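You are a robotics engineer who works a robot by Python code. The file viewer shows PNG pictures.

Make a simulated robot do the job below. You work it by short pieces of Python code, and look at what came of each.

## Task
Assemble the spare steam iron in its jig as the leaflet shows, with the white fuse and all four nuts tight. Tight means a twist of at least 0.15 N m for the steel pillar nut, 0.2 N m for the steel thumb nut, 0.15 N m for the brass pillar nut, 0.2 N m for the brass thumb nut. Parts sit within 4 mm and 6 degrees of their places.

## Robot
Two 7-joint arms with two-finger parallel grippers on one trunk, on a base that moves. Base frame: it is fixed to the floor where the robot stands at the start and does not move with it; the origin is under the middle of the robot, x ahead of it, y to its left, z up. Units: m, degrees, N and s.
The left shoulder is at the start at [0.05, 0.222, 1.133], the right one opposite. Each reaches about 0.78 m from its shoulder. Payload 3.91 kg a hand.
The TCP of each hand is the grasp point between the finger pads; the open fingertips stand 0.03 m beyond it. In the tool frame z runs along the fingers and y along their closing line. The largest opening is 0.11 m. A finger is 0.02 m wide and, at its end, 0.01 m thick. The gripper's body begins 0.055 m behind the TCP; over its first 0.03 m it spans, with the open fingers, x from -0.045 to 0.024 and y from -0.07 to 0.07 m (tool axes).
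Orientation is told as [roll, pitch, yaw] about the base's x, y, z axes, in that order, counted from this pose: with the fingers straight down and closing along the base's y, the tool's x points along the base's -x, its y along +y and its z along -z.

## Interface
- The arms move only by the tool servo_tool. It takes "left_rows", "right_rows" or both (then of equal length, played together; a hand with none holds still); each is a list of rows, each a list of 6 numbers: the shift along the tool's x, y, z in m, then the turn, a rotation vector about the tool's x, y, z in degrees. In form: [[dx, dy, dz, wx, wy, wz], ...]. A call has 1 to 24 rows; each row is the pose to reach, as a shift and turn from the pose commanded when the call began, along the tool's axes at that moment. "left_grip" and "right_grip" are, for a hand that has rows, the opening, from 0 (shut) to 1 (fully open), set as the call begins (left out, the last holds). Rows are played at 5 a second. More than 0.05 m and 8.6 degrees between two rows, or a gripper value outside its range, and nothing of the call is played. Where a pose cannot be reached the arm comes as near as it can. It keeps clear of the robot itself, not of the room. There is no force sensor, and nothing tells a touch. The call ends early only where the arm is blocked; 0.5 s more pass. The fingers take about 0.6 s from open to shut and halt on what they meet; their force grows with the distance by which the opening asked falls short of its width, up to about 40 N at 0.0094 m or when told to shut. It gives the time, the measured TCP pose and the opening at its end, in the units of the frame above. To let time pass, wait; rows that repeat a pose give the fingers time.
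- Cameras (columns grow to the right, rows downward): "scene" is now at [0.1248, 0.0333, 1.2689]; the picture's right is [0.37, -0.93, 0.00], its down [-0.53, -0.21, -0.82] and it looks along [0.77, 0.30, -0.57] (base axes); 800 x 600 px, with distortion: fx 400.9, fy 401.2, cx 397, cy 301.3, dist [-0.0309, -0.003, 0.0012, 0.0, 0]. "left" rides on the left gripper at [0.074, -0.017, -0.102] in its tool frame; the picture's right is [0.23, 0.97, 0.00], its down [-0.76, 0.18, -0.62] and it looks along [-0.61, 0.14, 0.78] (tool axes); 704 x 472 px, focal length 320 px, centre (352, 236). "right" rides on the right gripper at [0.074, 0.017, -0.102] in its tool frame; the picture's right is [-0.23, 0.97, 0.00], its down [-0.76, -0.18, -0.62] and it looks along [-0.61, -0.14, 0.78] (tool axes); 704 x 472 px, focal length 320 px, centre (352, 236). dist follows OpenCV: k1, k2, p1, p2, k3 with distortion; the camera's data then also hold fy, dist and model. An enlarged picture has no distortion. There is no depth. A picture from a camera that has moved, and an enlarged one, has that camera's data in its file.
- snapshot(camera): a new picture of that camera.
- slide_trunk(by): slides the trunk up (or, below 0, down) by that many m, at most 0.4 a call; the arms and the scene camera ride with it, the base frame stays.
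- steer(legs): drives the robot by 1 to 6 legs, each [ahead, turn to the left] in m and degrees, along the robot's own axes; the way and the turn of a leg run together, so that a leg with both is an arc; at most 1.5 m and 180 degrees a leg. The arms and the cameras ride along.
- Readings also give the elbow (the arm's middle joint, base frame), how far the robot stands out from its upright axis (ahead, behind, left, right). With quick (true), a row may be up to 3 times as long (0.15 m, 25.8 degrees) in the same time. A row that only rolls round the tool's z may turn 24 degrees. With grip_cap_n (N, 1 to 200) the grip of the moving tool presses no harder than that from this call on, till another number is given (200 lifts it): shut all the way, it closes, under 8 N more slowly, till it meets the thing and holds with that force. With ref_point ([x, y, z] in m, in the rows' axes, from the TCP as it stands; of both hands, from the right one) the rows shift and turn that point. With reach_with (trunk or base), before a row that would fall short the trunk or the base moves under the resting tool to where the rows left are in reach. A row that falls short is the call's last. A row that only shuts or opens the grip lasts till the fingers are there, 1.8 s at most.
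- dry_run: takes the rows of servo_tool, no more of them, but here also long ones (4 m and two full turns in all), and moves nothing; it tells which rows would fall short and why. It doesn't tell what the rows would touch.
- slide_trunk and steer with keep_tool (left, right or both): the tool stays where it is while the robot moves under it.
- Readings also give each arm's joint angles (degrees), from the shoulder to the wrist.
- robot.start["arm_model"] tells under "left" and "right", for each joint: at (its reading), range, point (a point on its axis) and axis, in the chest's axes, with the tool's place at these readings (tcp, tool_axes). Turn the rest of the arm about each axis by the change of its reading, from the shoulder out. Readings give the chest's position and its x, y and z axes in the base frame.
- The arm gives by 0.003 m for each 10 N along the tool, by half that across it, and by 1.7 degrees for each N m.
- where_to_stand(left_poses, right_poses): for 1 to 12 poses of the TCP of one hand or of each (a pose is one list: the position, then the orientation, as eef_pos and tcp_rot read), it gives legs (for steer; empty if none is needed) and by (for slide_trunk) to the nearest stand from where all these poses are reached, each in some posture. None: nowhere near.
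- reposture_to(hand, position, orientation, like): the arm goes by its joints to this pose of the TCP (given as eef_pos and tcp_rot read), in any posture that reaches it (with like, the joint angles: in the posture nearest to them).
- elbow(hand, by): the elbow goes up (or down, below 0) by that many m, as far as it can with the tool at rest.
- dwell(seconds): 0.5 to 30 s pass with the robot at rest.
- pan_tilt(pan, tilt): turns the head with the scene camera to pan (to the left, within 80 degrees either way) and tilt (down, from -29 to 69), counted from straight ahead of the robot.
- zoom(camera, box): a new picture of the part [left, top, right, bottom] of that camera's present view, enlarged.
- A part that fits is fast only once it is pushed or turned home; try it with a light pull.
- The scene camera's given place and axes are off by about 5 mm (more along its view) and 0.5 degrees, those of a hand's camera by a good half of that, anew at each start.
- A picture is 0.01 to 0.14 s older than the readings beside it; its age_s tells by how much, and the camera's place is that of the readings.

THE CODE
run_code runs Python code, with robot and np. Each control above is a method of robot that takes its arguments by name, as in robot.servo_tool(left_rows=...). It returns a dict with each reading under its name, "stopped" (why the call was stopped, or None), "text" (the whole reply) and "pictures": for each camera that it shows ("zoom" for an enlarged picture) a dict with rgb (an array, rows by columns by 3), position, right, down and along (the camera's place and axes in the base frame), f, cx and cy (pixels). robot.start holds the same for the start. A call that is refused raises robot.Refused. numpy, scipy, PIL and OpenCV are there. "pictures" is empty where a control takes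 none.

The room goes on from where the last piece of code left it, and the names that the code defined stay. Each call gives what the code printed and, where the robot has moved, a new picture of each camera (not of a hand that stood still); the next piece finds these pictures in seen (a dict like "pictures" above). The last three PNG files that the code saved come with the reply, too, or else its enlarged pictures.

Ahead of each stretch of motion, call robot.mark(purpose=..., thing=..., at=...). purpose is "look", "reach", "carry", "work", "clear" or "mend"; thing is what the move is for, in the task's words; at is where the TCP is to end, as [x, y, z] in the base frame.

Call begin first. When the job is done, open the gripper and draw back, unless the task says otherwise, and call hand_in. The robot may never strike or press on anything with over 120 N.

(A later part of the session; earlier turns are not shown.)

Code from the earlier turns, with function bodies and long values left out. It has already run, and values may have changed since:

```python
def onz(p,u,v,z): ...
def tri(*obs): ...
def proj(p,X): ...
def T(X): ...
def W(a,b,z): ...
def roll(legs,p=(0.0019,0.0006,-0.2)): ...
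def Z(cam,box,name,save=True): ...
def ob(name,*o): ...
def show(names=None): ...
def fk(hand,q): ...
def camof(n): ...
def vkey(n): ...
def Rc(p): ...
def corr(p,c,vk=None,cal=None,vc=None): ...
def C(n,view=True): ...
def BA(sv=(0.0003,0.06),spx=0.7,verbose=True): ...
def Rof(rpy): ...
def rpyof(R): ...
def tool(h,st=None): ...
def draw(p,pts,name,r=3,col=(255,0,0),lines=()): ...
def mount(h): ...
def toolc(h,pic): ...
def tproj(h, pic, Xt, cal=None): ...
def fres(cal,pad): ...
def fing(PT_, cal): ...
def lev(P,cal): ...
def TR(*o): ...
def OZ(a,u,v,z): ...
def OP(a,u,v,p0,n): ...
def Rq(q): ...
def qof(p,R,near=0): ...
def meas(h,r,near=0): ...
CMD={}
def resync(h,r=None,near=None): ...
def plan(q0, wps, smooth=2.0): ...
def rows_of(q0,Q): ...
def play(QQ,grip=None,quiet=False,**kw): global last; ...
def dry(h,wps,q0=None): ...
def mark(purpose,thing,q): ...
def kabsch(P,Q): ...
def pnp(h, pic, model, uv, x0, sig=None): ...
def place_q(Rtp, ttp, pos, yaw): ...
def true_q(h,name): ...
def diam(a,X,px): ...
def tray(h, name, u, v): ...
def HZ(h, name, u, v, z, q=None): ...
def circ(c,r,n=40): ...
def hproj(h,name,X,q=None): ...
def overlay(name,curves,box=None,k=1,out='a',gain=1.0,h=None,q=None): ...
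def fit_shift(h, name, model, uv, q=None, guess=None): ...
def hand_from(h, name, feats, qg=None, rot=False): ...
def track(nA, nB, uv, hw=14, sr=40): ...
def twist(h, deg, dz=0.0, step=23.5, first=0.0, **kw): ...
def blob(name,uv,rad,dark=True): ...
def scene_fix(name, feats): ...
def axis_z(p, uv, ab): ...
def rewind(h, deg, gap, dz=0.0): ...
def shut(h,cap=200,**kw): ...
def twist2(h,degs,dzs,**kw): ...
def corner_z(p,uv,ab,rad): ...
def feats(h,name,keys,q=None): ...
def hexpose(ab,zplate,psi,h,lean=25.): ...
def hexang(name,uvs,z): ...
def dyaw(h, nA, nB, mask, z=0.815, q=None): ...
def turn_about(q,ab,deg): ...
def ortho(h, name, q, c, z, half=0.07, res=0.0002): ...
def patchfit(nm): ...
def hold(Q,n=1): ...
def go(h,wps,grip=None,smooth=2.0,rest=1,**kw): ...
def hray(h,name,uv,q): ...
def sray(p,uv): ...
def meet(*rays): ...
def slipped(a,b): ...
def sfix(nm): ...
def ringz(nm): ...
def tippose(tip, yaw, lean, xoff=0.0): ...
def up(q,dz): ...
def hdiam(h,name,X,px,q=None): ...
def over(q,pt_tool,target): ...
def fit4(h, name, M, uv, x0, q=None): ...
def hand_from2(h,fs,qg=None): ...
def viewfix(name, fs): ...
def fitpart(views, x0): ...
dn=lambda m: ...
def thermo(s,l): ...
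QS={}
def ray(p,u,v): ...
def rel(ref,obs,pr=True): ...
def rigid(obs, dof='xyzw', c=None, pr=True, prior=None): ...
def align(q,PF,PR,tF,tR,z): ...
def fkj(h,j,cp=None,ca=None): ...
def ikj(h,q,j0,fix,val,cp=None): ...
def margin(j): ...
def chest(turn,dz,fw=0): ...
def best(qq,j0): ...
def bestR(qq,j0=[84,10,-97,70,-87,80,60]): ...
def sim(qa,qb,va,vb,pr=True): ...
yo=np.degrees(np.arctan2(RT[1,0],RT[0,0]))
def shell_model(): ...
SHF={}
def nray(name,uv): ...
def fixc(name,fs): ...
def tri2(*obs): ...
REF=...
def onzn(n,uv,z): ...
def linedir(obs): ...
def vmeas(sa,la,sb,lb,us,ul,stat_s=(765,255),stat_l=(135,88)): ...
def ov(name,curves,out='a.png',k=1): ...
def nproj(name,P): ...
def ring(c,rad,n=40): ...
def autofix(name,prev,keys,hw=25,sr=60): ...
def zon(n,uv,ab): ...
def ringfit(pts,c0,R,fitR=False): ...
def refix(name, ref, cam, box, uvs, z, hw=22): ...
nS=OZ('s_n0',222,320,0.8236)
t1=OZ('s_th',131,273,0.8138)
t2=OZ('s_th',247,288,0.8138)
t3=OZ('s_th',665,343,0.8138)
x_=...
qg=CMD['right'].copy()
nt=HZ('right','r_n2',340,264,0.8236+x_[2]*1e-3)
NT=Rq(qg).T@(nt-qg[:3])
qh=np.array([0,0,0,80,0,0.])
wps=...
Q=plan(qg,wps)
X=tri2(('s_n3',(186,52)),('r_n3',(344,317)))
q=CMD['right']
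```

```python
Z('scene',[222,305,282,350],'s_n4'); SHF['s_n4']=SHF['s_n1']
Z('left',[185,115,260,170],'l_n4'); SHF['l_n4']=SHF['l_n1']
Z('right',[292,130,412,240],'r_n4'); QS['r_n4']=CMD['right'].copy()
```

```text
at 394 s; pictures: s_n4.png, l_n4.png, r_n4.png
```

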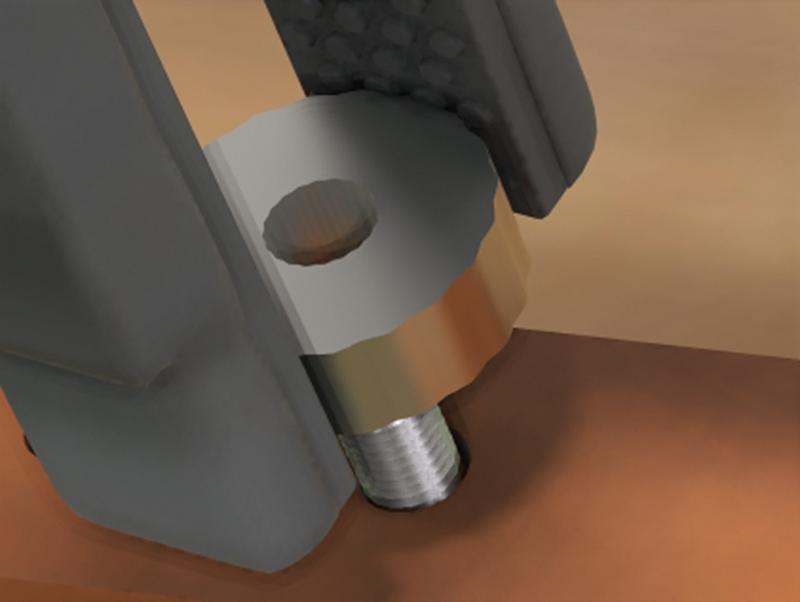

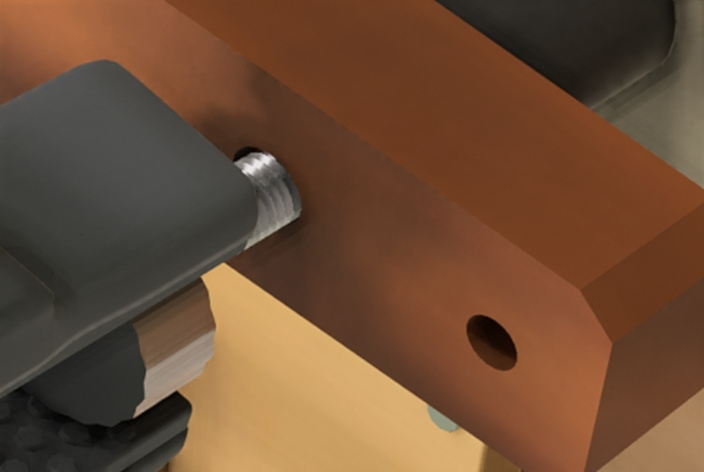

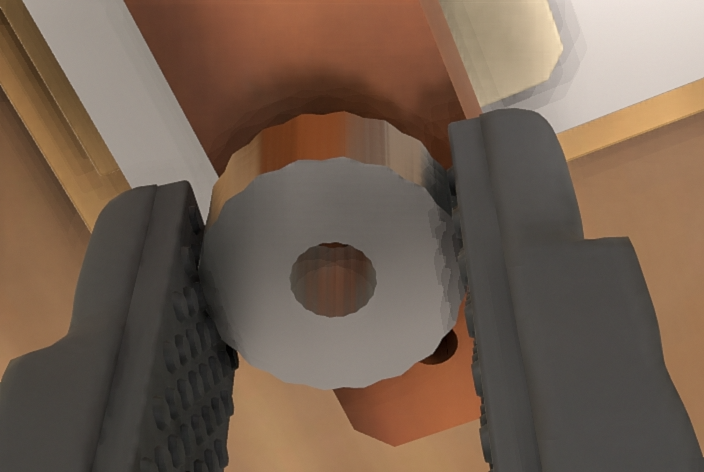

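```python
fixc('l_n4',[('yel',(492,342))]); 
pts={'s_n4':[(204,148),(245,123),(308,97),(355,91),(410,100),(465,122),(490,150),(497,180),(490,222),(470,268),(440,303),(385,335),(330,355)],'l_n4':[(131,321),(143,350),(147,375),(142,405),(130,418),(112,425),(80,419),(50,407),(28,390)]}
print(np.round((ringfit(pts,REF['R']+[0,0,0.016],0.0136)-REF['R'])*1e3,2))
print(np.round((ringfit(pts,REF['R']+[0,0,0.016],0.0136,True)-REF['R'])*1e3,2))
for dz in (0.0155,0.0175): print(np.round((onzn('s_n4',(320,222),REF['R'][2]+dz)-REF['R'])*1e3,2))
print('pillar foot scene',nproj('s_n4',REF['R']-[0,0,0.0113]),'left',nproj('l_n4',REF['R']-[0,0,0.0113]))
fixc('r_n4',[('yel',(436,344))]); 
for dz in (0.0155,0.0175): print(np.round((onzn('r_n4',(333,280),REF['R'][2]+dz)-REF['R'])*1e3,2))
```

```text
l_n4 shift [ 0.   1.5 -0.9] res [0.04]
rms 0.18 R  [-0.15 -1.81 20.23]
rms 0.17 R 13.49 [ 0.06 -1.82 20.1 ]
[ 3.49  0.93 15.5 ]
[ 2.01 -0.27 17.5 ]
pillar foot scene [406.9357 462.6807] left [266.0952 186.0391]
r_n4 shift [ 3.1 -0.2  0.5] res [0.06]
[ 1.96  0.78 15.5 ]
[ 1.47 -0.32 17.5 ]
at 394 s; pictures: none, as the robot has not moved
```

```python
c=REF['R']+np.array([0.0002,-0.0018,0.020])
for th in (0.014,):
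    cv=[ring(c,0.0136,60),ring(c,0.0043),ring(c-[0,0,th],0.0136,60),ring(REF['R']-[0,0,0.0113],0.004)]
    ov('s_n4',cv,'a.png',1); ov('l_n4',cv,'b.png',1); ov('r_n4',cv,'c.png',1)
```

```text
at 394 s; pictures: a.png, b.png, c.png
```

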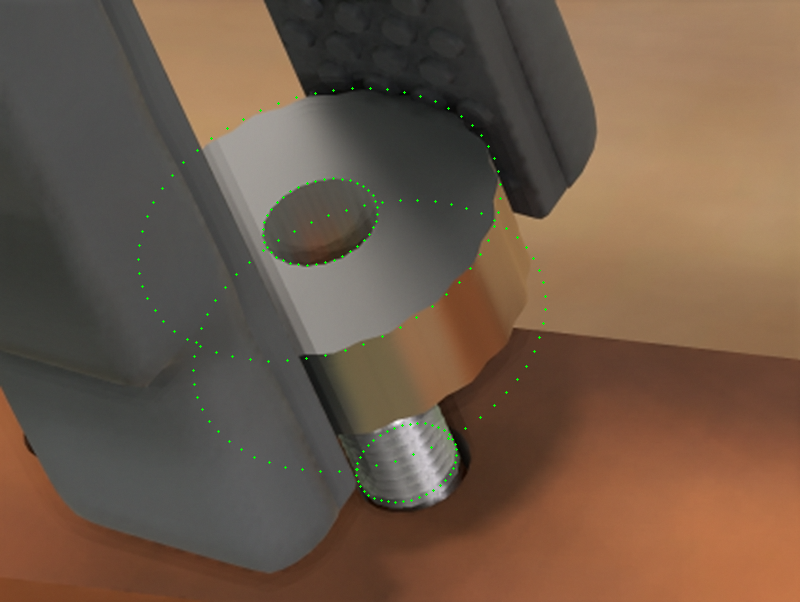

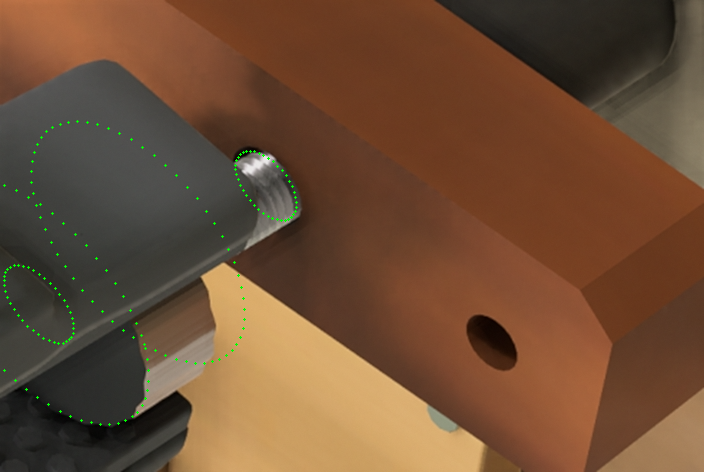

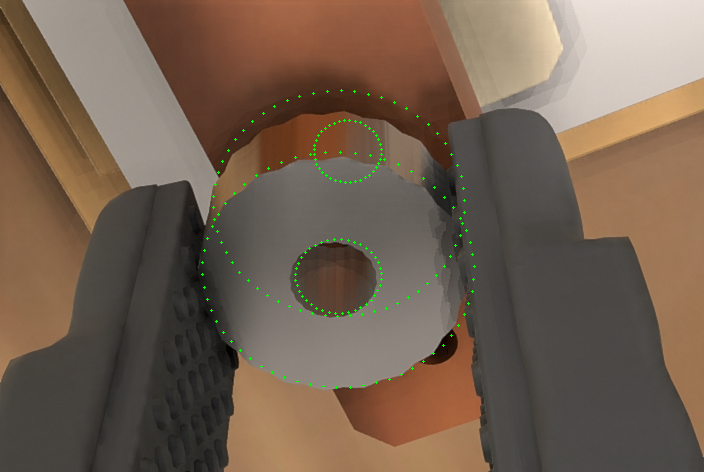

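```python
q=CMD['right']; R=Rq(q)
def fingerpts(q,gap,sh=np.zeros(3)):
    R=Rq(q); out=[]
    for sy in (-1,1):
        for y in (gap/2+0.001,):
            out+= [q[:3]+sh+R@np.array([x,sy*y,0.03]) for x in np.linspace(-0.01,0.01,15)]
            for x in (-0.01,0.01): out+=[q[:3]+sh+R@np.array([x,sy*y,z]) for z in np.linspace(0.01,0.03,12)]
    return np.array(out)
fp=fingerpts(q,0.026,np.array([0.0015,-0.0005,0]))
ov('s_n4',[fp],'a.png',1); ov('l_n4',[fp],'b.png',1); SHF['r_n4']=np.array([0.0015,-0.0005,0]); ov('r_n4',[fp],'c.png',1)
```

```text
at 394 s; pictures: a.png, b.png, c.png
```

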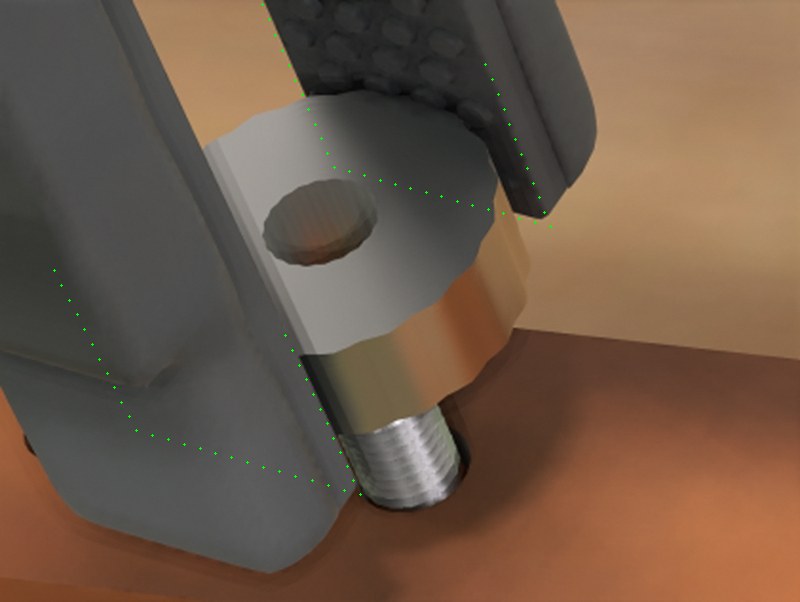

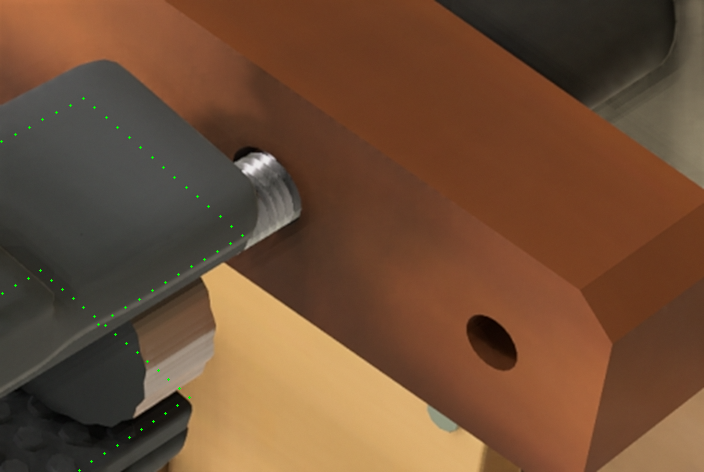

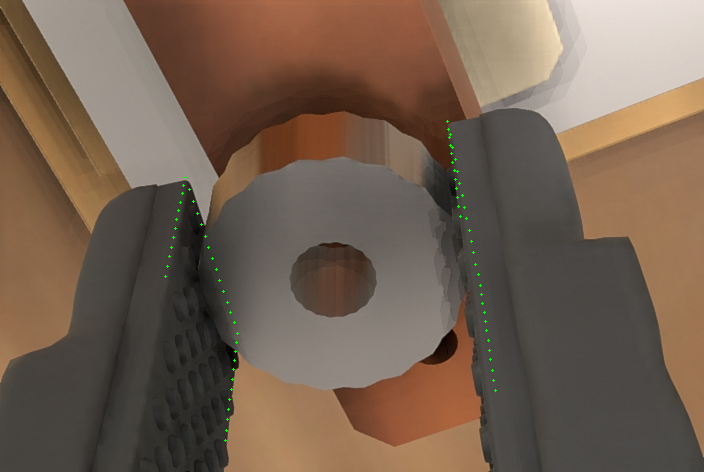

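```python
q0=CMD['right'].copy(); q0[0]-=0.0002; q0[1]+=0.0015
qd=up(q0,-0.0045)
mark('carry','steel thumb nut',up(q0,-0.012))
r=go('right',[(up(q0,-0.002),0.003),(qd,0.003)],rest=1,smooth=0.5)
Z('scene',[222,305,282,350],'s_n5'); SHF['s_n5']=SHF['s_n4']
Z('left',[185,115,260,170],'l_n5'); SHF['l_n5']=SHF['l_n4']
def nutpos(sn,ln,pr=True):
    ds=track('s_n4',sn,(600,345),hw=25,sr=15)[0]-(600,345); ds[0]=0
    dl=track('l_n4',ln,(492,342),hw=35,sr=20)[0]-(492,342)
    us,c1=track('s_n4',sn,(320,222),hw=65,sr=150); ul,c2=track('l_n4',ln,(150,385),hw=45,sr=120)
    return ds,dl,us,c1,ul,c2
print(nutpos('s_n5','l_n5'))
```

```text
t=394.8 right cmd [ 0.1342  0.6376  0.9799 80.      0.      0.    ] err mm [ 2.2 -2.   0.3] deg [-0.1  -0.12 -0.08] gap 0.026 j [90.3, -10.3, -89.1, 73.5, -90.0, 90.8, -164.2]
(array([0.    , 0.0398]), array([ 0.7253, -0.1266]), array([329.8094, 259.9621]), 0.9978958964347839, array([183.4849, 366.439 ]), 0.9762950539588928)
at 395 s; pictures: scene, right, s_n5.png, l_n5.png
```

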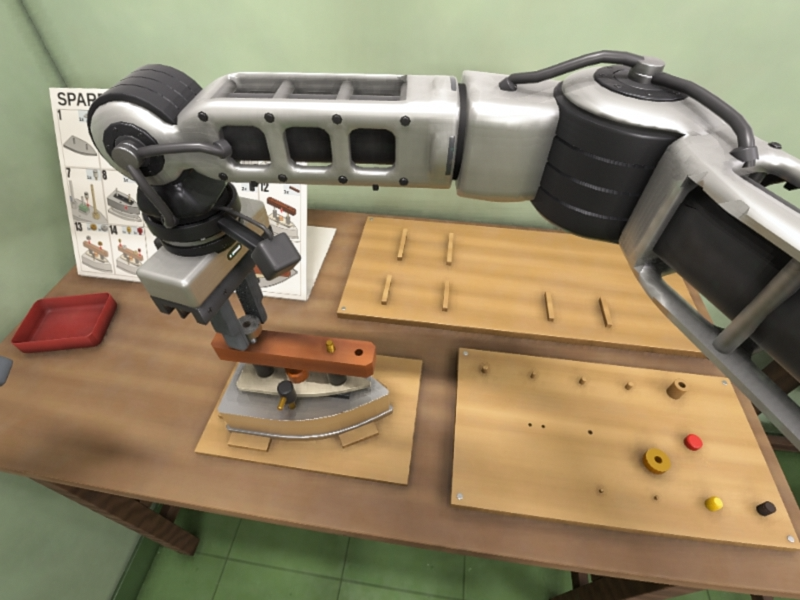

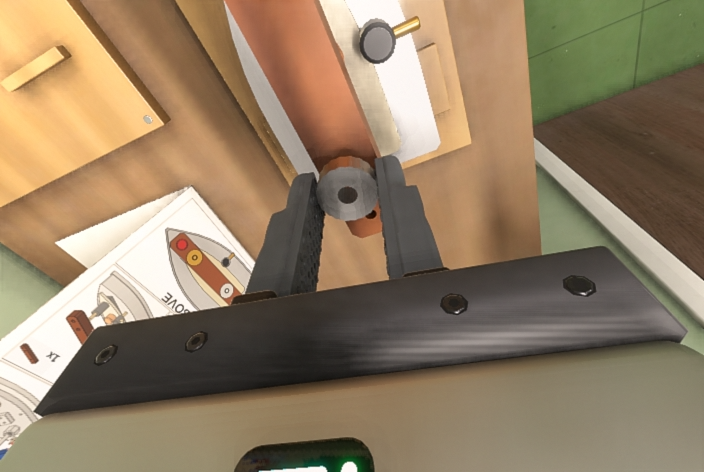

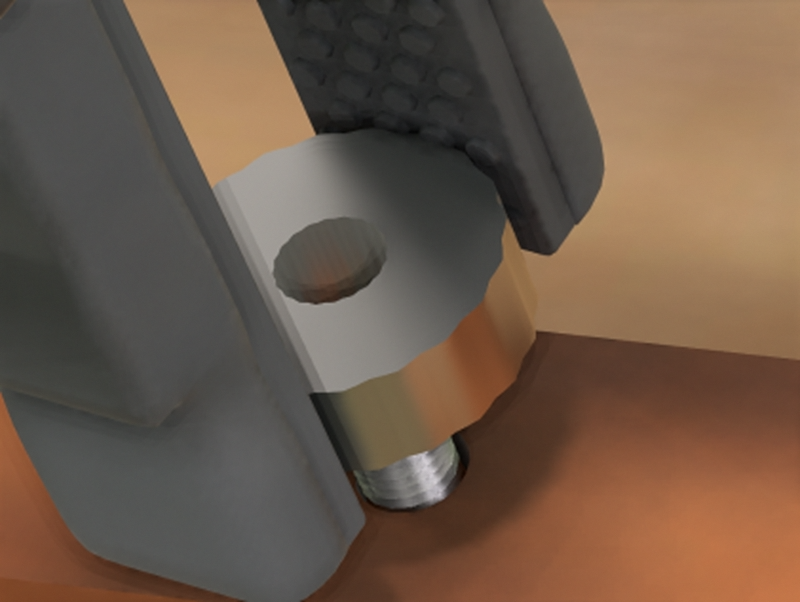

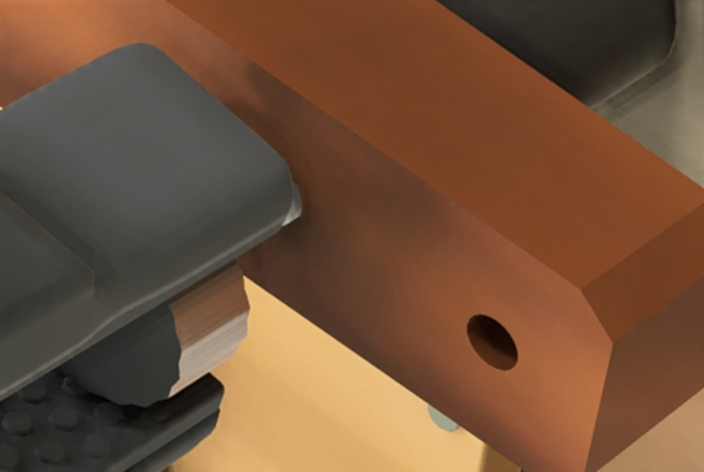

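```python
N4=REF['R']+np.array([0.0001,-0.0018,0.0201]); uL=nproj('l_n4',N4); uS=nproj('s_n4',N4)
def nutrel(sn,ln):
    ds,dl,us,c1,ul,c2=nutpos(sn,ln)
    X=tri2(('s_n4',uS+us-(320,222)-ds),('l_n4',uL+ul-(150,385)-dl)); print('nut top rel',np.round((X[0]-REF['R'])*1e3,2),X[1],round(c1,2),round(c2,2)); return X[0]-REF['R']
e_=nutrel('s_n5','l_n5')
```

```text
nut top rel [-0.27 -1.5  15.91] 0.0001 1.0 0.98
at 395 s; pictures: none, as the robot has not moved
```

```python
q0=CMD['right'].copy(); q0[0]+=0.0002; q0[1]+=0.0012
qd=up(q0,-0.0007)
r=go('right',[(qd,0.002)],rest=2,smooth=0.5)
Z('scene',[222,305,282,350],'s_n6',save=False); Z('left',[185,115,260,170],'l_n6',save=False)
e_=nutrel('s_n6','l_n6')
```

```text
t=395.7 right cmd [ 0.1344  0.6388  0.9792 80.      0.      0.    ] err mm [ 2.4 -0.9 -0.3] deg [-0.1  -0.12 -0.08] gap 0.026 j [90.2, -10.7, -89.2, 72.8, -90.1, 90.7, -164.4]
nut top rel [-0.31  0.58 15.  ] 0.0001 0.99 0.96
at 396 s; pictures: scene, 795_zoom.png, 796_zoom.png
```

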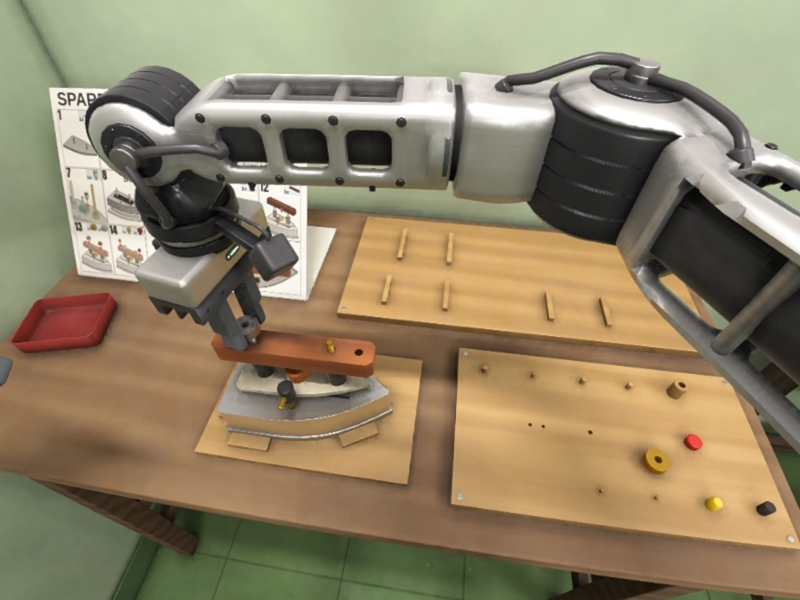

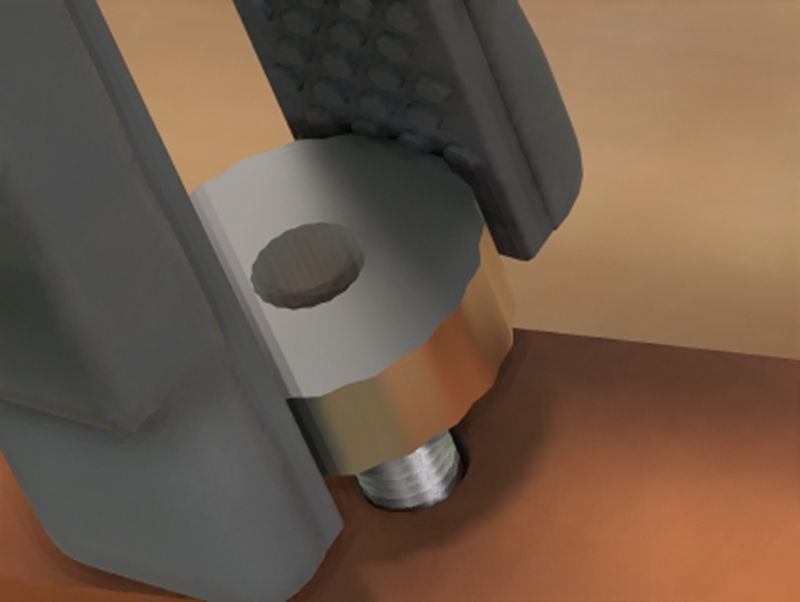

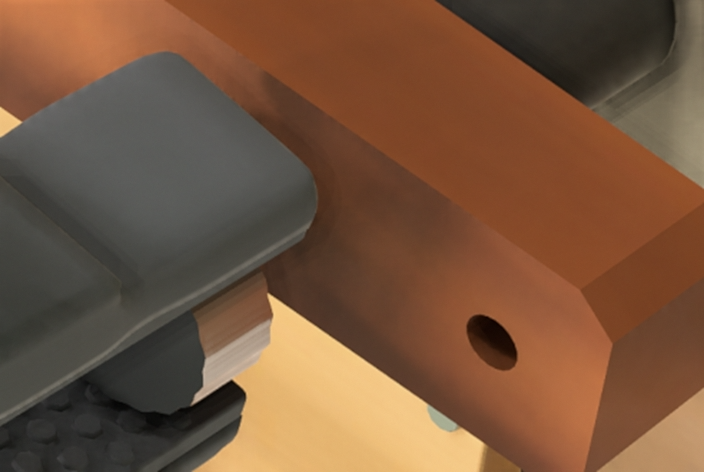

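```python
q0=CMD['right'].copy(); q0[0]+=0.0002; q0[1]-=0.0004
qd=up(q0,-0.007)
r=go('right',[(qd,0.002)],rest=1,smooth=0.5)
Z('scene',[222,305,282,350],'s_n7'); Z('left',[185,115,260,170],'l_n7')
e_=nutrel('s_n7','l_n7')
```

```text
t=397.1 right cmd [ 0.1346  0.6384  0.9722 80.      0.      0.    ] err mm [ 2.  -1.9 -0.2] deg [ 0.    0.18 -0.13] gap 0.026 j [89.6, -10.5, -89.7, 72.9, -90.4, 90.1, -164.6]
nut top rel [ 0.02 -0.66  9.85] 0.0002 1.0 0.92
at 397 s; pictures: scene, right, s_n7.png, l_n7.png
```

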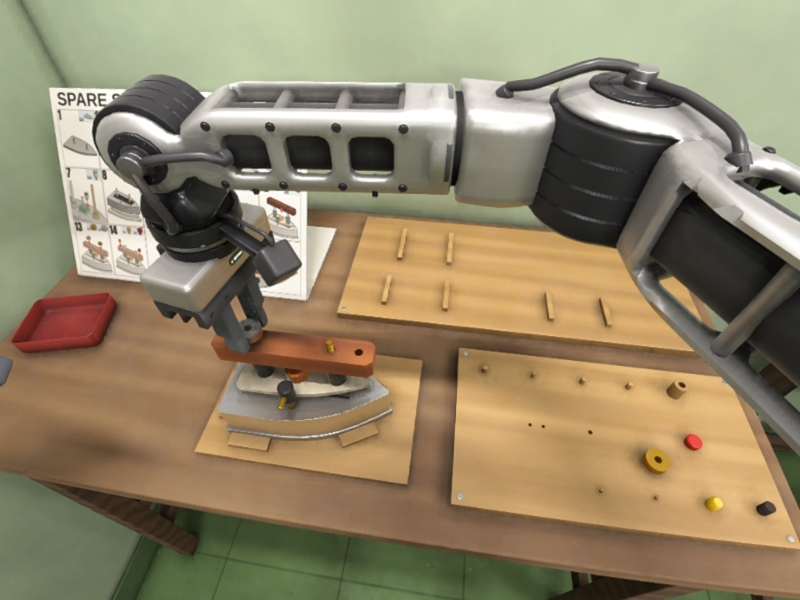

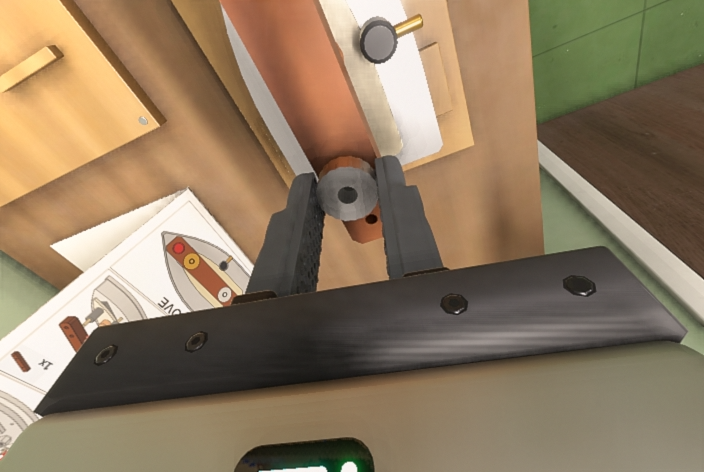

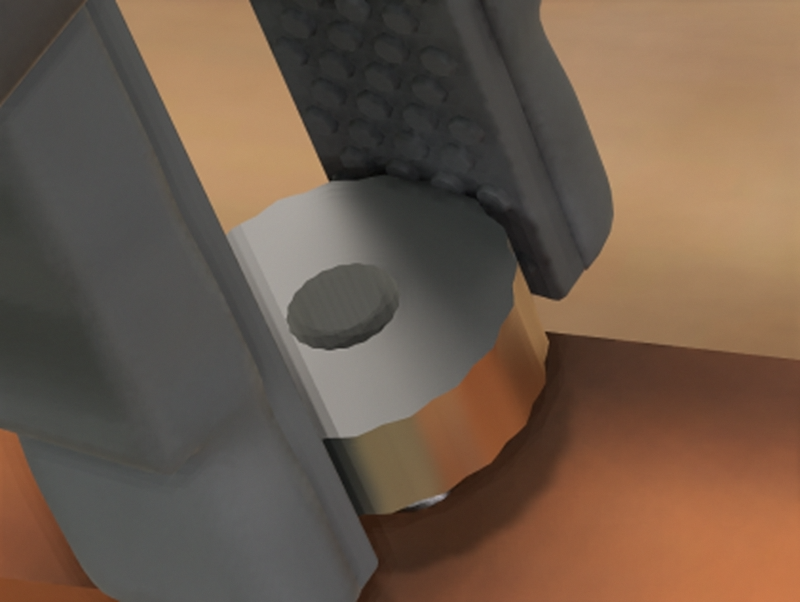

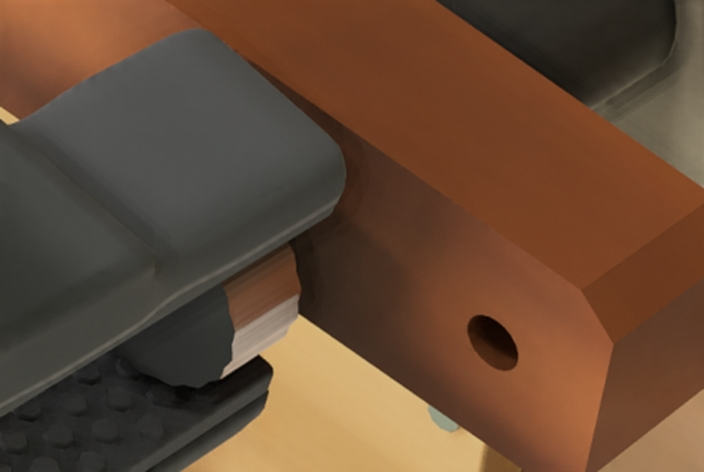

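```python
SHF.pop('r_n4',None); q4_=QS['r_n4']
nt=onzn('r_n4',(333,280),q4_[2]-0.0174); NT=Rq(q4_).T@(nt-q4_[:3]); print(np.round(NT*1e3,2))
def stroke(h,deg,dz,pt=(0,0),first=0.0,step=23.0,nh=0):
    q=CMD[h].copy(); n=int(np.ceil(abs(deg)/step)); p_=np.array([pt[0],pt[1],0.]); c=q[:3]+Rq(q)@p_; out=[]
    for s in np.arange(1,n+1)/n:
        x=q.copy(); x[3]-=deg*s; x[:3]=c-Rq(x)@p_; x[2]+=dz*s+first*min(1,s*n/2); out.append(x)
    return np.array(out+[out[-1]]*nh)
Q=stroke('right',322,-0.0012,NT[:2])
import inspect; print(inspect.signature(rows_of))
rows=rows_of(CMD['right'],Q) ; print(np.round(np.array(rows)[[0,7,8,13]],4))
```

```text
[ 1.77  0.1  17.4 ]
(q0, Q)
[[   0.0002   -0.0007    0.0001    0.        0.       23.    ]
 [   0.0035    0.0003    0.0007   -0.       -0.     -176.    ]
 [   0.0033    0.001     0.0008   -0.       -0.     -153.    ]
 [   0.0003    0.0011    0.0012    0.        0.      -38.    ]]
at 397 s; pictures: none, as the robot has not moved
```

```python
mark('work','steel thumb nut',CMD['right'])
try:
    r=play({'right':hold(Q)})
except robot.Refused as ex:
    print('refused',ex)
Z('scene',[222,305,282,350],'s_n8'); Z('left',[185,115,260,170],'l_n8')
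Z('right',[292,130,412,240],'r_n8'); QS['r_n8']=CMD['right'].copy()
```

```text
t=400.3 right cmd [   0.1334    0.6383    0.971  -242.        0.        0.    ] err mm [ 1.4 -1.8  0.2] deg [0. 0. 0.] gap 0.026 j [90.4, -10.6, -91.1, 73.3, -89.3, 89.0, 157.8]
at 400 s; pictures: scene, right, s_n8.png, l_n8.png, r_n8.png
```

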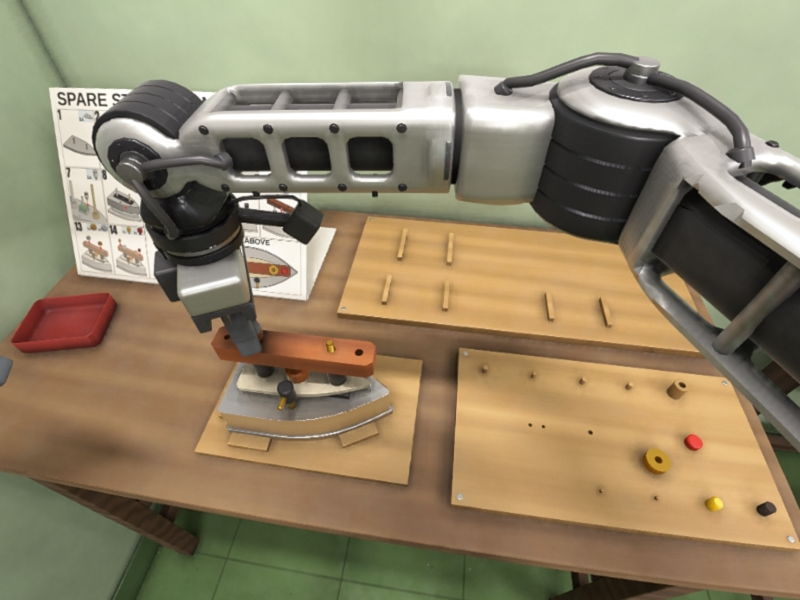

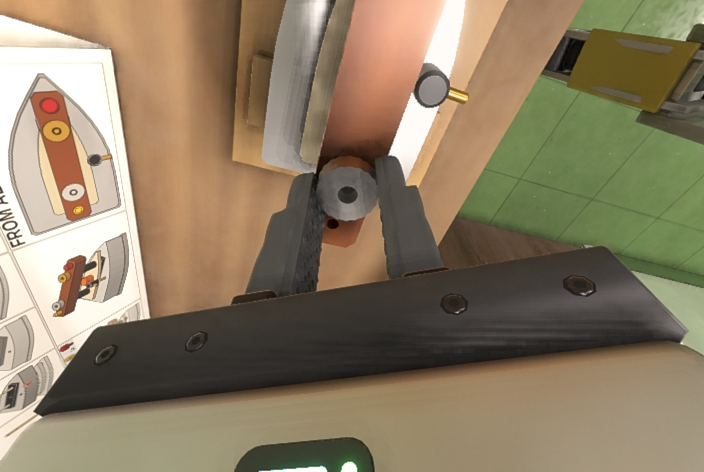

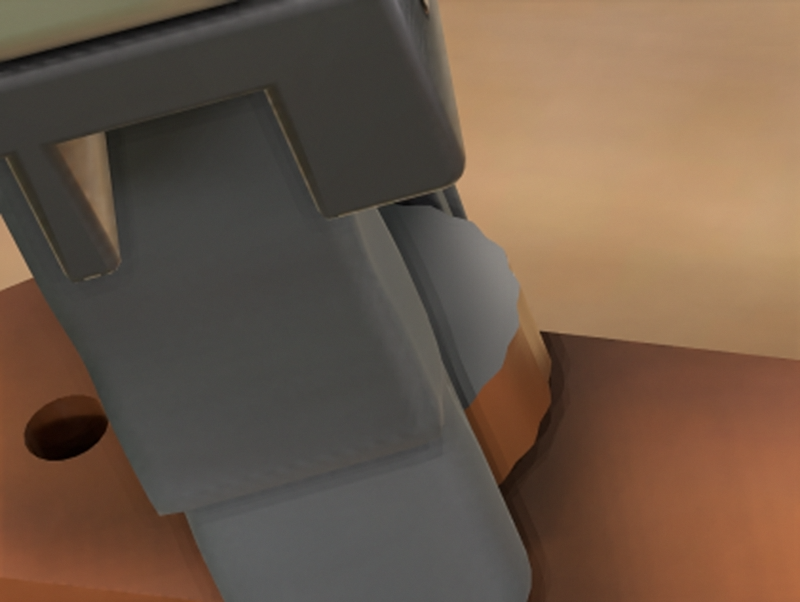

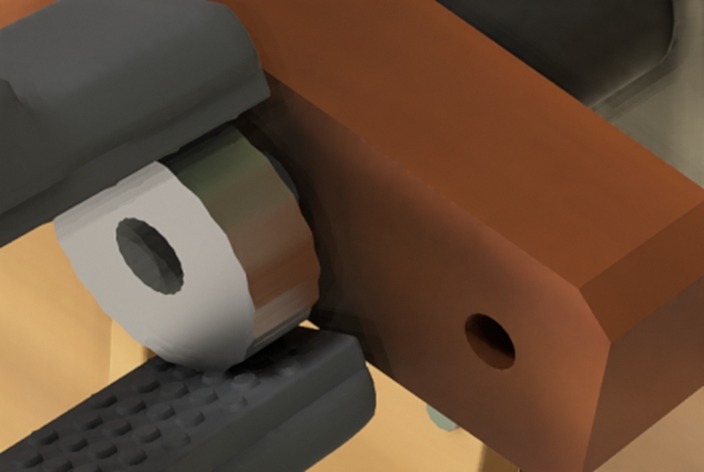

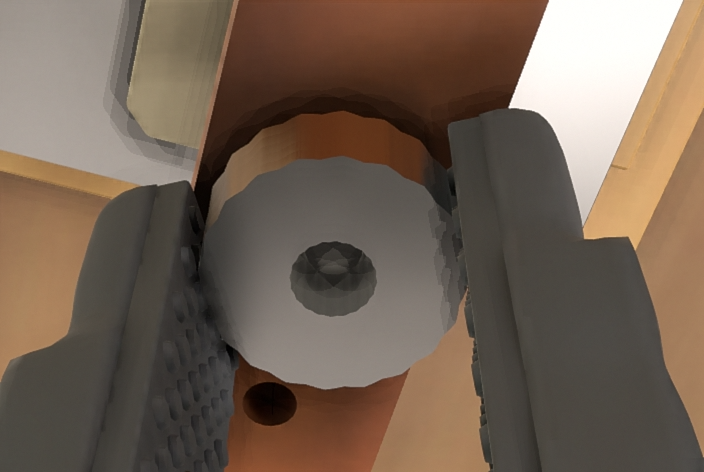

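```python
def nutz(ln,uv,ab=None,ref=('yel',(492,342))):
    u1=track('l_n4',ln,(492,342),hw=35,sr=25)[0]; fixc(ln,[('yel',u1)])
    z,off=zon(ln,uv,REF['R'][:2]); print('nut top over pillar mm',round((z-REF['R'][2])*1e3,2),off); return z
nutz('l_n8',(150,256))
print(zon('l_n4',uL,REF['R'][:2]))
```

```text
l_n8 shift [ 0.   1.5 -0.9] res [0.04]
nut top over pillar mm 6.27 [0.2 0.2]
(np.float64(0.967790266123794), array([-0.8, -1.2]))
at 400 s; pictures: none, as the robot has not moved
```

```python
def regrip(h,ab,z,deg=322,gap=0.036,cap=20):
    q=CMD[h].copy(); q1=q.copy(); q1[:2]=ab; q1[2]=z
    n=int(np.ceil(deg/23.0)); Q=[q]
    for s in np.arange(1,n+1)/n:
        x=q.copy(); x[3]+=deg*s; x[:3]=q[:3]+(q1[:3]-q[:3])*min(1,s*n/6); Q.append(x)
    play({h:np.array(Q)},grip={h:gap},grip_cap_n=200,quiet=True)
    return shut(h,cap)
q=CMD['right']; cR=(q[:3]+Rq(q)@NT)[:2]; print(cR)
mark('work','steel thumb nut',[cR[0],cR[1],0.97])
r=regrip('right',cR,q[2]+0.003)
Z('left',[185,115,260,170],'l_n9',save=False); Z('right',[292,130,412,240],'r_n9'); QS['r_n9']=CMD['right'].copy()
r=play({'right':stroke('right',322,-0.0011,first=-0.0012,nh=1)})
Z('left',[185,115,260,170],'l_n10'); Z('right',[292,130,412,240],'r_n10'); QS['r_n10']=CMD['right'].copy()
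```

```text
[0.1342 0.6367]
t=405.1 right cmd [ 0.1342  0.6367  0.974  80.      0.      0.    ] err mm [ 1.4 -1.9  0.5] deg [ 0.    0.1  -0.02] gap 0.0262 j [90.6, -10.3, -90.6, 73.5, -89.2, 89.5, -164.3]
t=408.4 right cmd [   0.1342    0.6367    0.9717 -242.        0.        0.    ] err mm [ 2.3 -1.4  1.1] deg [-0.5   0.09  0.05] gap 0.0258 j [93.4, -10.4, -94.2, 73.4, -85.4, 86.4, 158.0]
at 408 s; pictures: scene, r_n9.png, l_n10.png, r_n10.png
```

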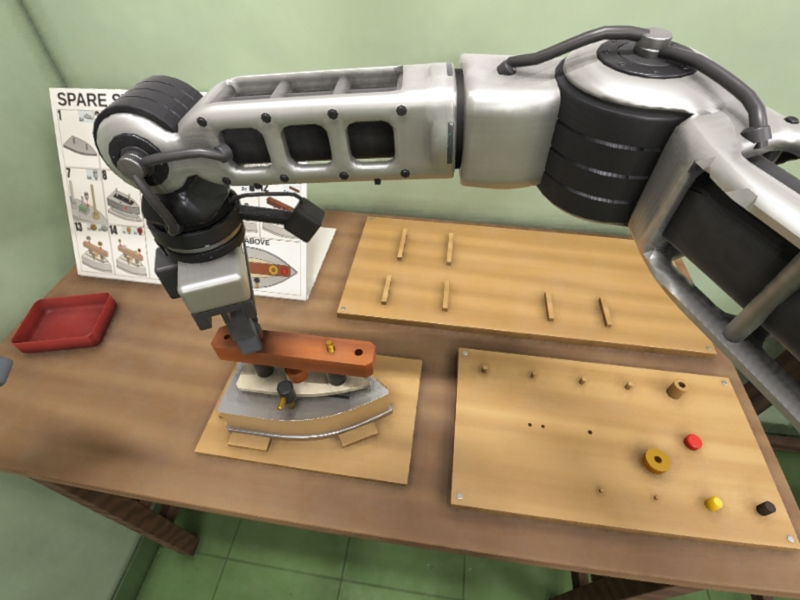

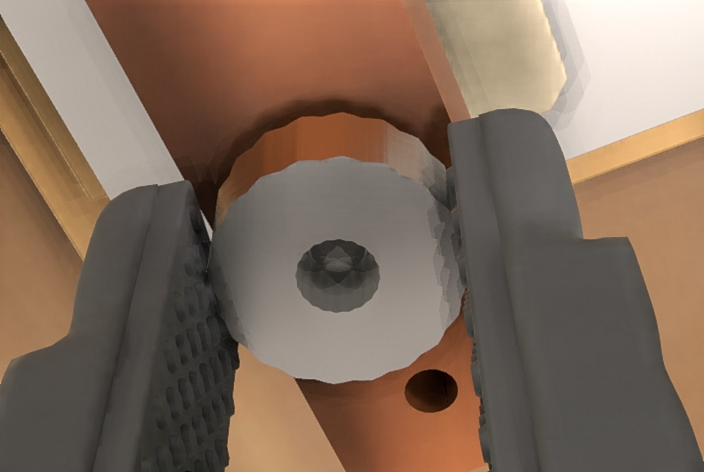

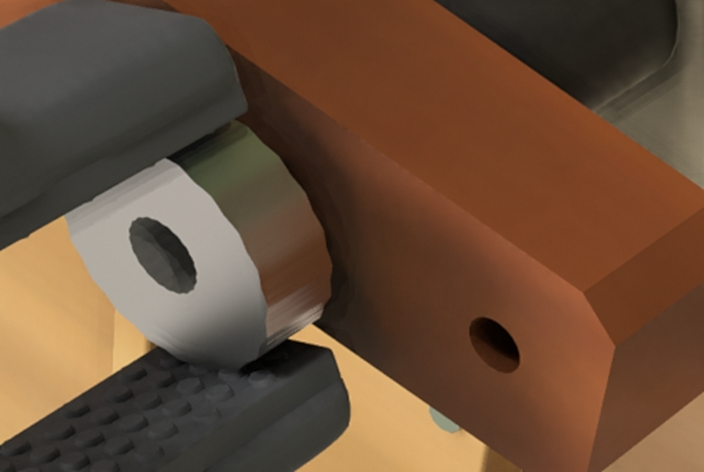

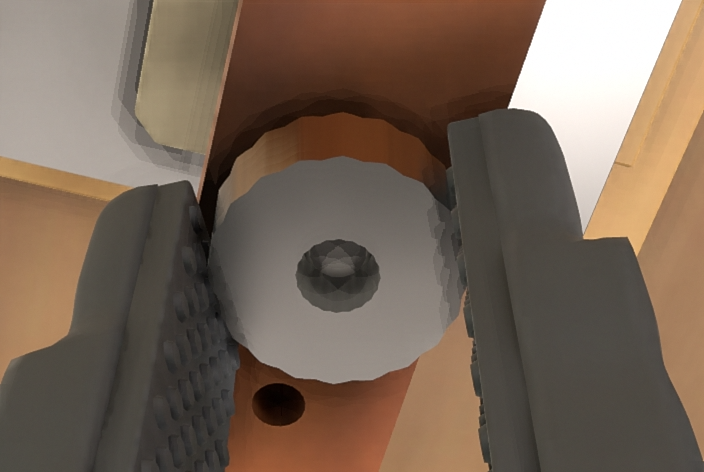

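```python
def nutz2(ln,refn='l_n8',uv0=(150,256)):
    u,c_=track(refn,ln,uv0,hw=48,sr=60); print(round(c_,2),end=' '); return nutz(ln,u)
z1=nutz2('l_n10')
r=regrip('right',cR,CMD['right'][2]+0.0012)
Z('right',[292,130,412,240],'r_n11'); QS['r_n11']=CMD['right'].copy()
r=play({'right':stroke('right',322,-0.0011,first=-0.0012,nh=1)})
Z('left',[185,115,260,170],'l_n12'); Z('right',[292,130,412,240],'r_n12'); QS['r_n12']=CMD['right'].copy()
z2=nutz2('l_n12')
```

```text
1.0 l_n10 shift [-0.1  1.5 -0.9] res [0.03]
nut top over pillar mm 5.07 [0.1 0.2]
t=412.7 right cmd [ 0.1342  0.6367  0.9729 80.      0.      0.    ] err mm [ 0.8 -2.  -0.2] deg [-0.2  -0.05 -0.3 ] gap 0.0253 j [91.0, -10.1, -91.3, 73.9, -88.7, 88.7, -163.8]
t=415.9 right cmd [   0.1342    0.6367    0.9706 -242.        0.        0.    ] err mm [ 0.6 -2.   1.8] deg [-0.3  -0.09 -0.05] gap 0.0252 j [91.9, -10.2, -92.8, 73.6, -87.4, 87.5, 158.0]
0.99 l_n12 shift [ 0.   1.5 -0.8] res [0.03]
nut top over pillar mm 3.96 [0.1 0.2]
at 416 s; pictures: scene, r_n11.png, l_n12.png, r_n12.png
```

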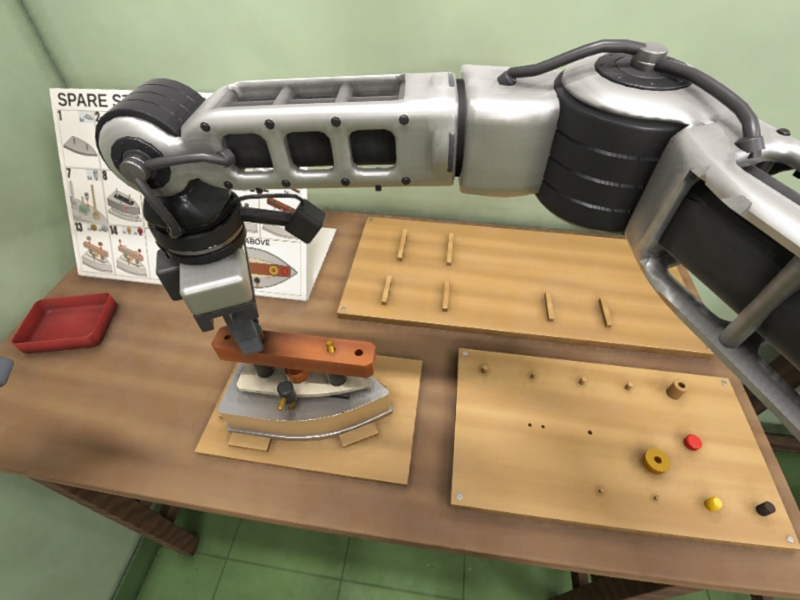

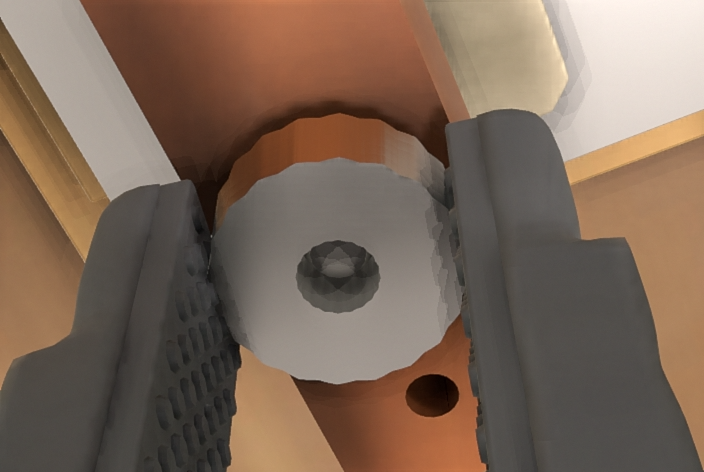

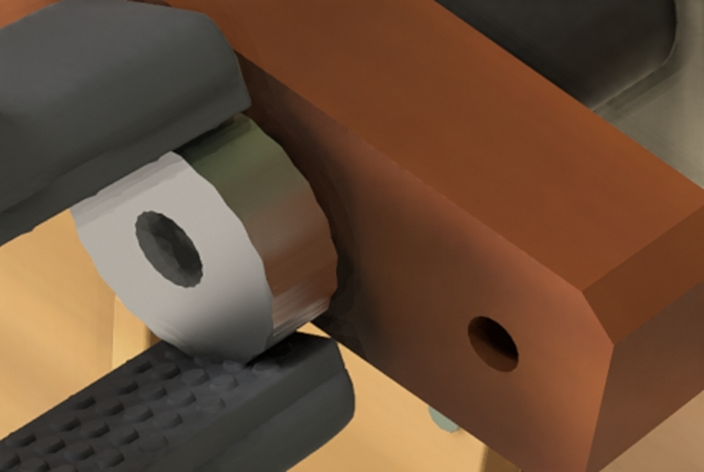

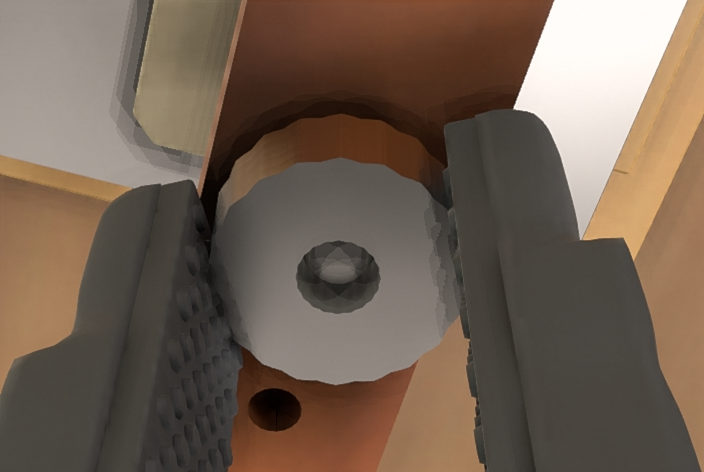

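```python
r=regrip('right',cR,CMD['right'][2]+0.0012)
Z('right',[292,130,412,240],'r_n13'); QS['r_n13']=CMD['right'].copy()
r=play({'right':stroke('right',322,-0.0011,first=-0.0008,nh=2)})
Z('right',[100,0,600,240],'r_n14w',save=False); QS['r_n14w']=CMD['right'].copy()
Z('left',[185,115,260,170],'l_n14'); Z('right',[292,130,412,240],'r_n14'); QS['r_n14']=CMD['right'].copy()
z2=nutz2('l_n14')
```

```text
t=420.3 right cmd [ 0.1342  0.6367  0.9718 80.      0.      0.    ] err mm [ 1.9 -1.6  0.1] deg [-0.1  -0.08  0.12] gap 0.0243 j [90.7, -10.3, -91.3, 73.5, -89.0, 89.0, -164.2]
t=423.6 right cmd [   0.1342    0.6367    0.9699 -242.        0.        0.    ] err mm [ 1.7 -1.2  2.4] deg [-0.3  -0.05  0.09] gap 0.0246 j [93.5, -10.4, -94.2, 73.5, -85.4, 86.4, 157.9]
0.93 l_n14 shift [-0.   1.3 -0.8] res [0.03]
nut top over pillar mm 2.95 [0.1 0.2]
at 424 s; pictures: scene, r_n13.png, l_n14.png, r_n14.png
```

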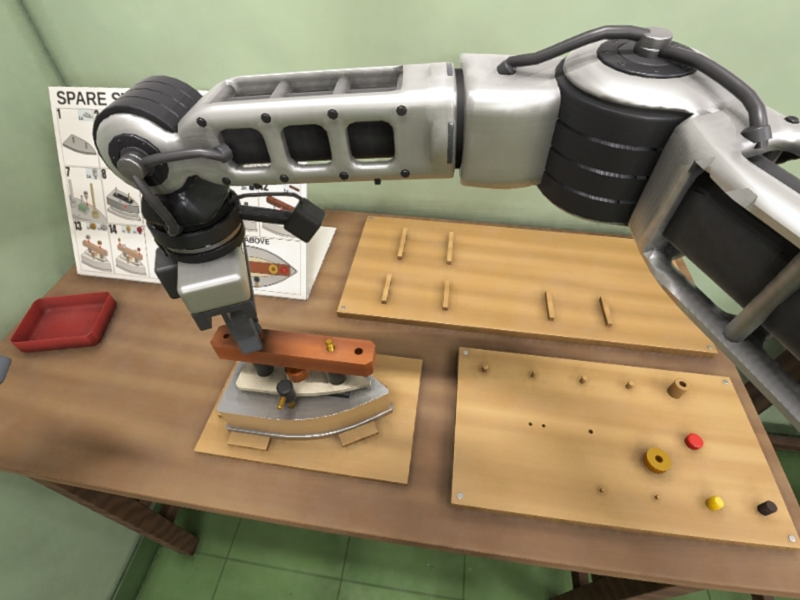

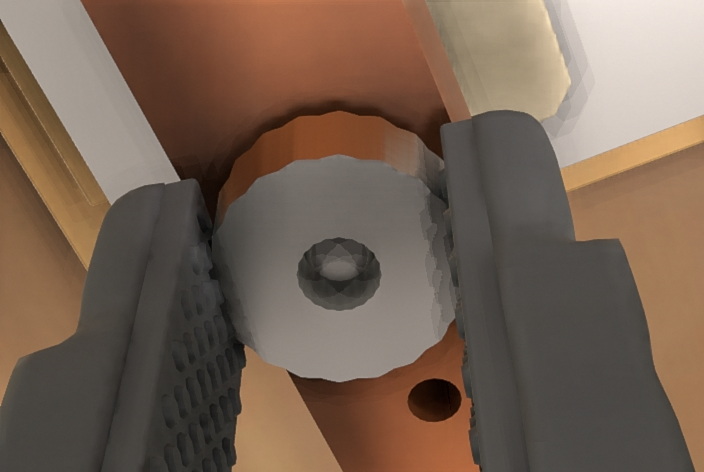

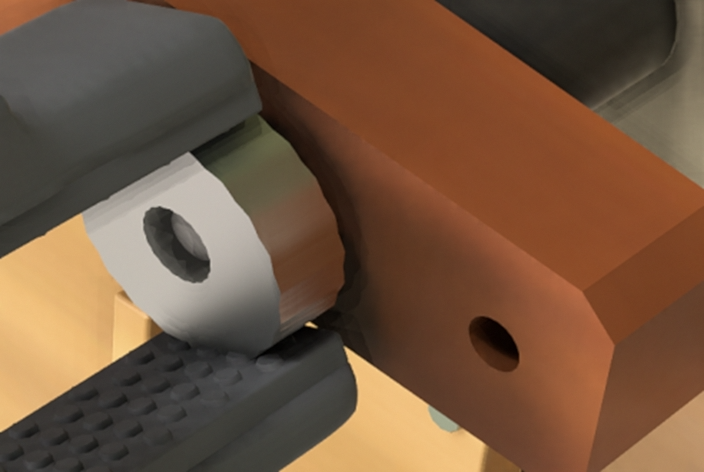

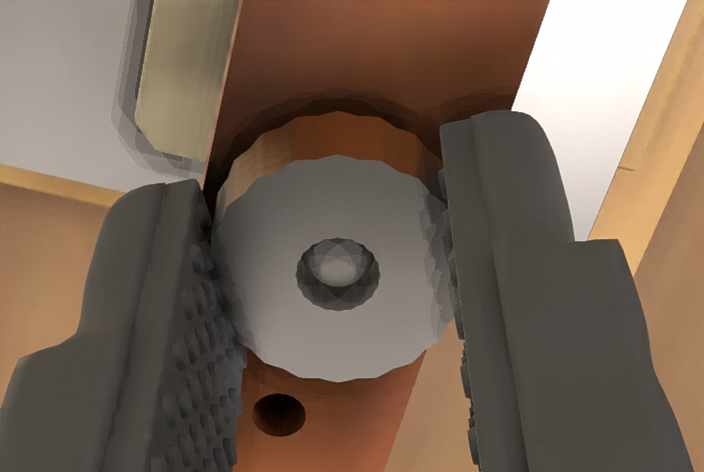

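```python
r=regrip('right',cR,CMD['right'][2]+0.0008,cap=22)
Z('right',[292,130,412,240],'r_n15'); QS['r_n15']=CMD['right'].copy()
def yawerr(r,h='right'):
    return (r[h+'_tcp_rot'][2]-yo-CMD[h][3]+180)%360-180
r=play({'right':stroke('right',115,-0.0004,first=-0.0005,nh=1)})
print(yawerr(r))
Z('left',[185,115,260,170],'l_n16'); Z('right',[292,130,412,240],'r_n16'); QS['r_n16']=CMD['right'].copy()
```

```text
t=428.1 right cmd [ 0.1342  0.6367  0.9707 80.      0.      0.    ] err mm [ 1.5 -2.2  1.2] deg [-0.   -0.23 -0.16] gap 0.0253 j [91.0, -10.0, -91.4, 73.9, -88.7, 88.6, -164.1]
t=429.7 right cmd [  0.1342   0.6367   0.9698 -35.       0.       0.    ] err mm [ 1.4 -1.7  1.7] deg [-0.4  -0.08  0.06] gap 0.0242 j [91.9, -10.4, -92.5, 73.4, -87.5, 88.0, -48.8]
-0.4000000000000057
at 430 s; pictures: scene, right, r_n15.png, l_n16.png, r_n16.png
```

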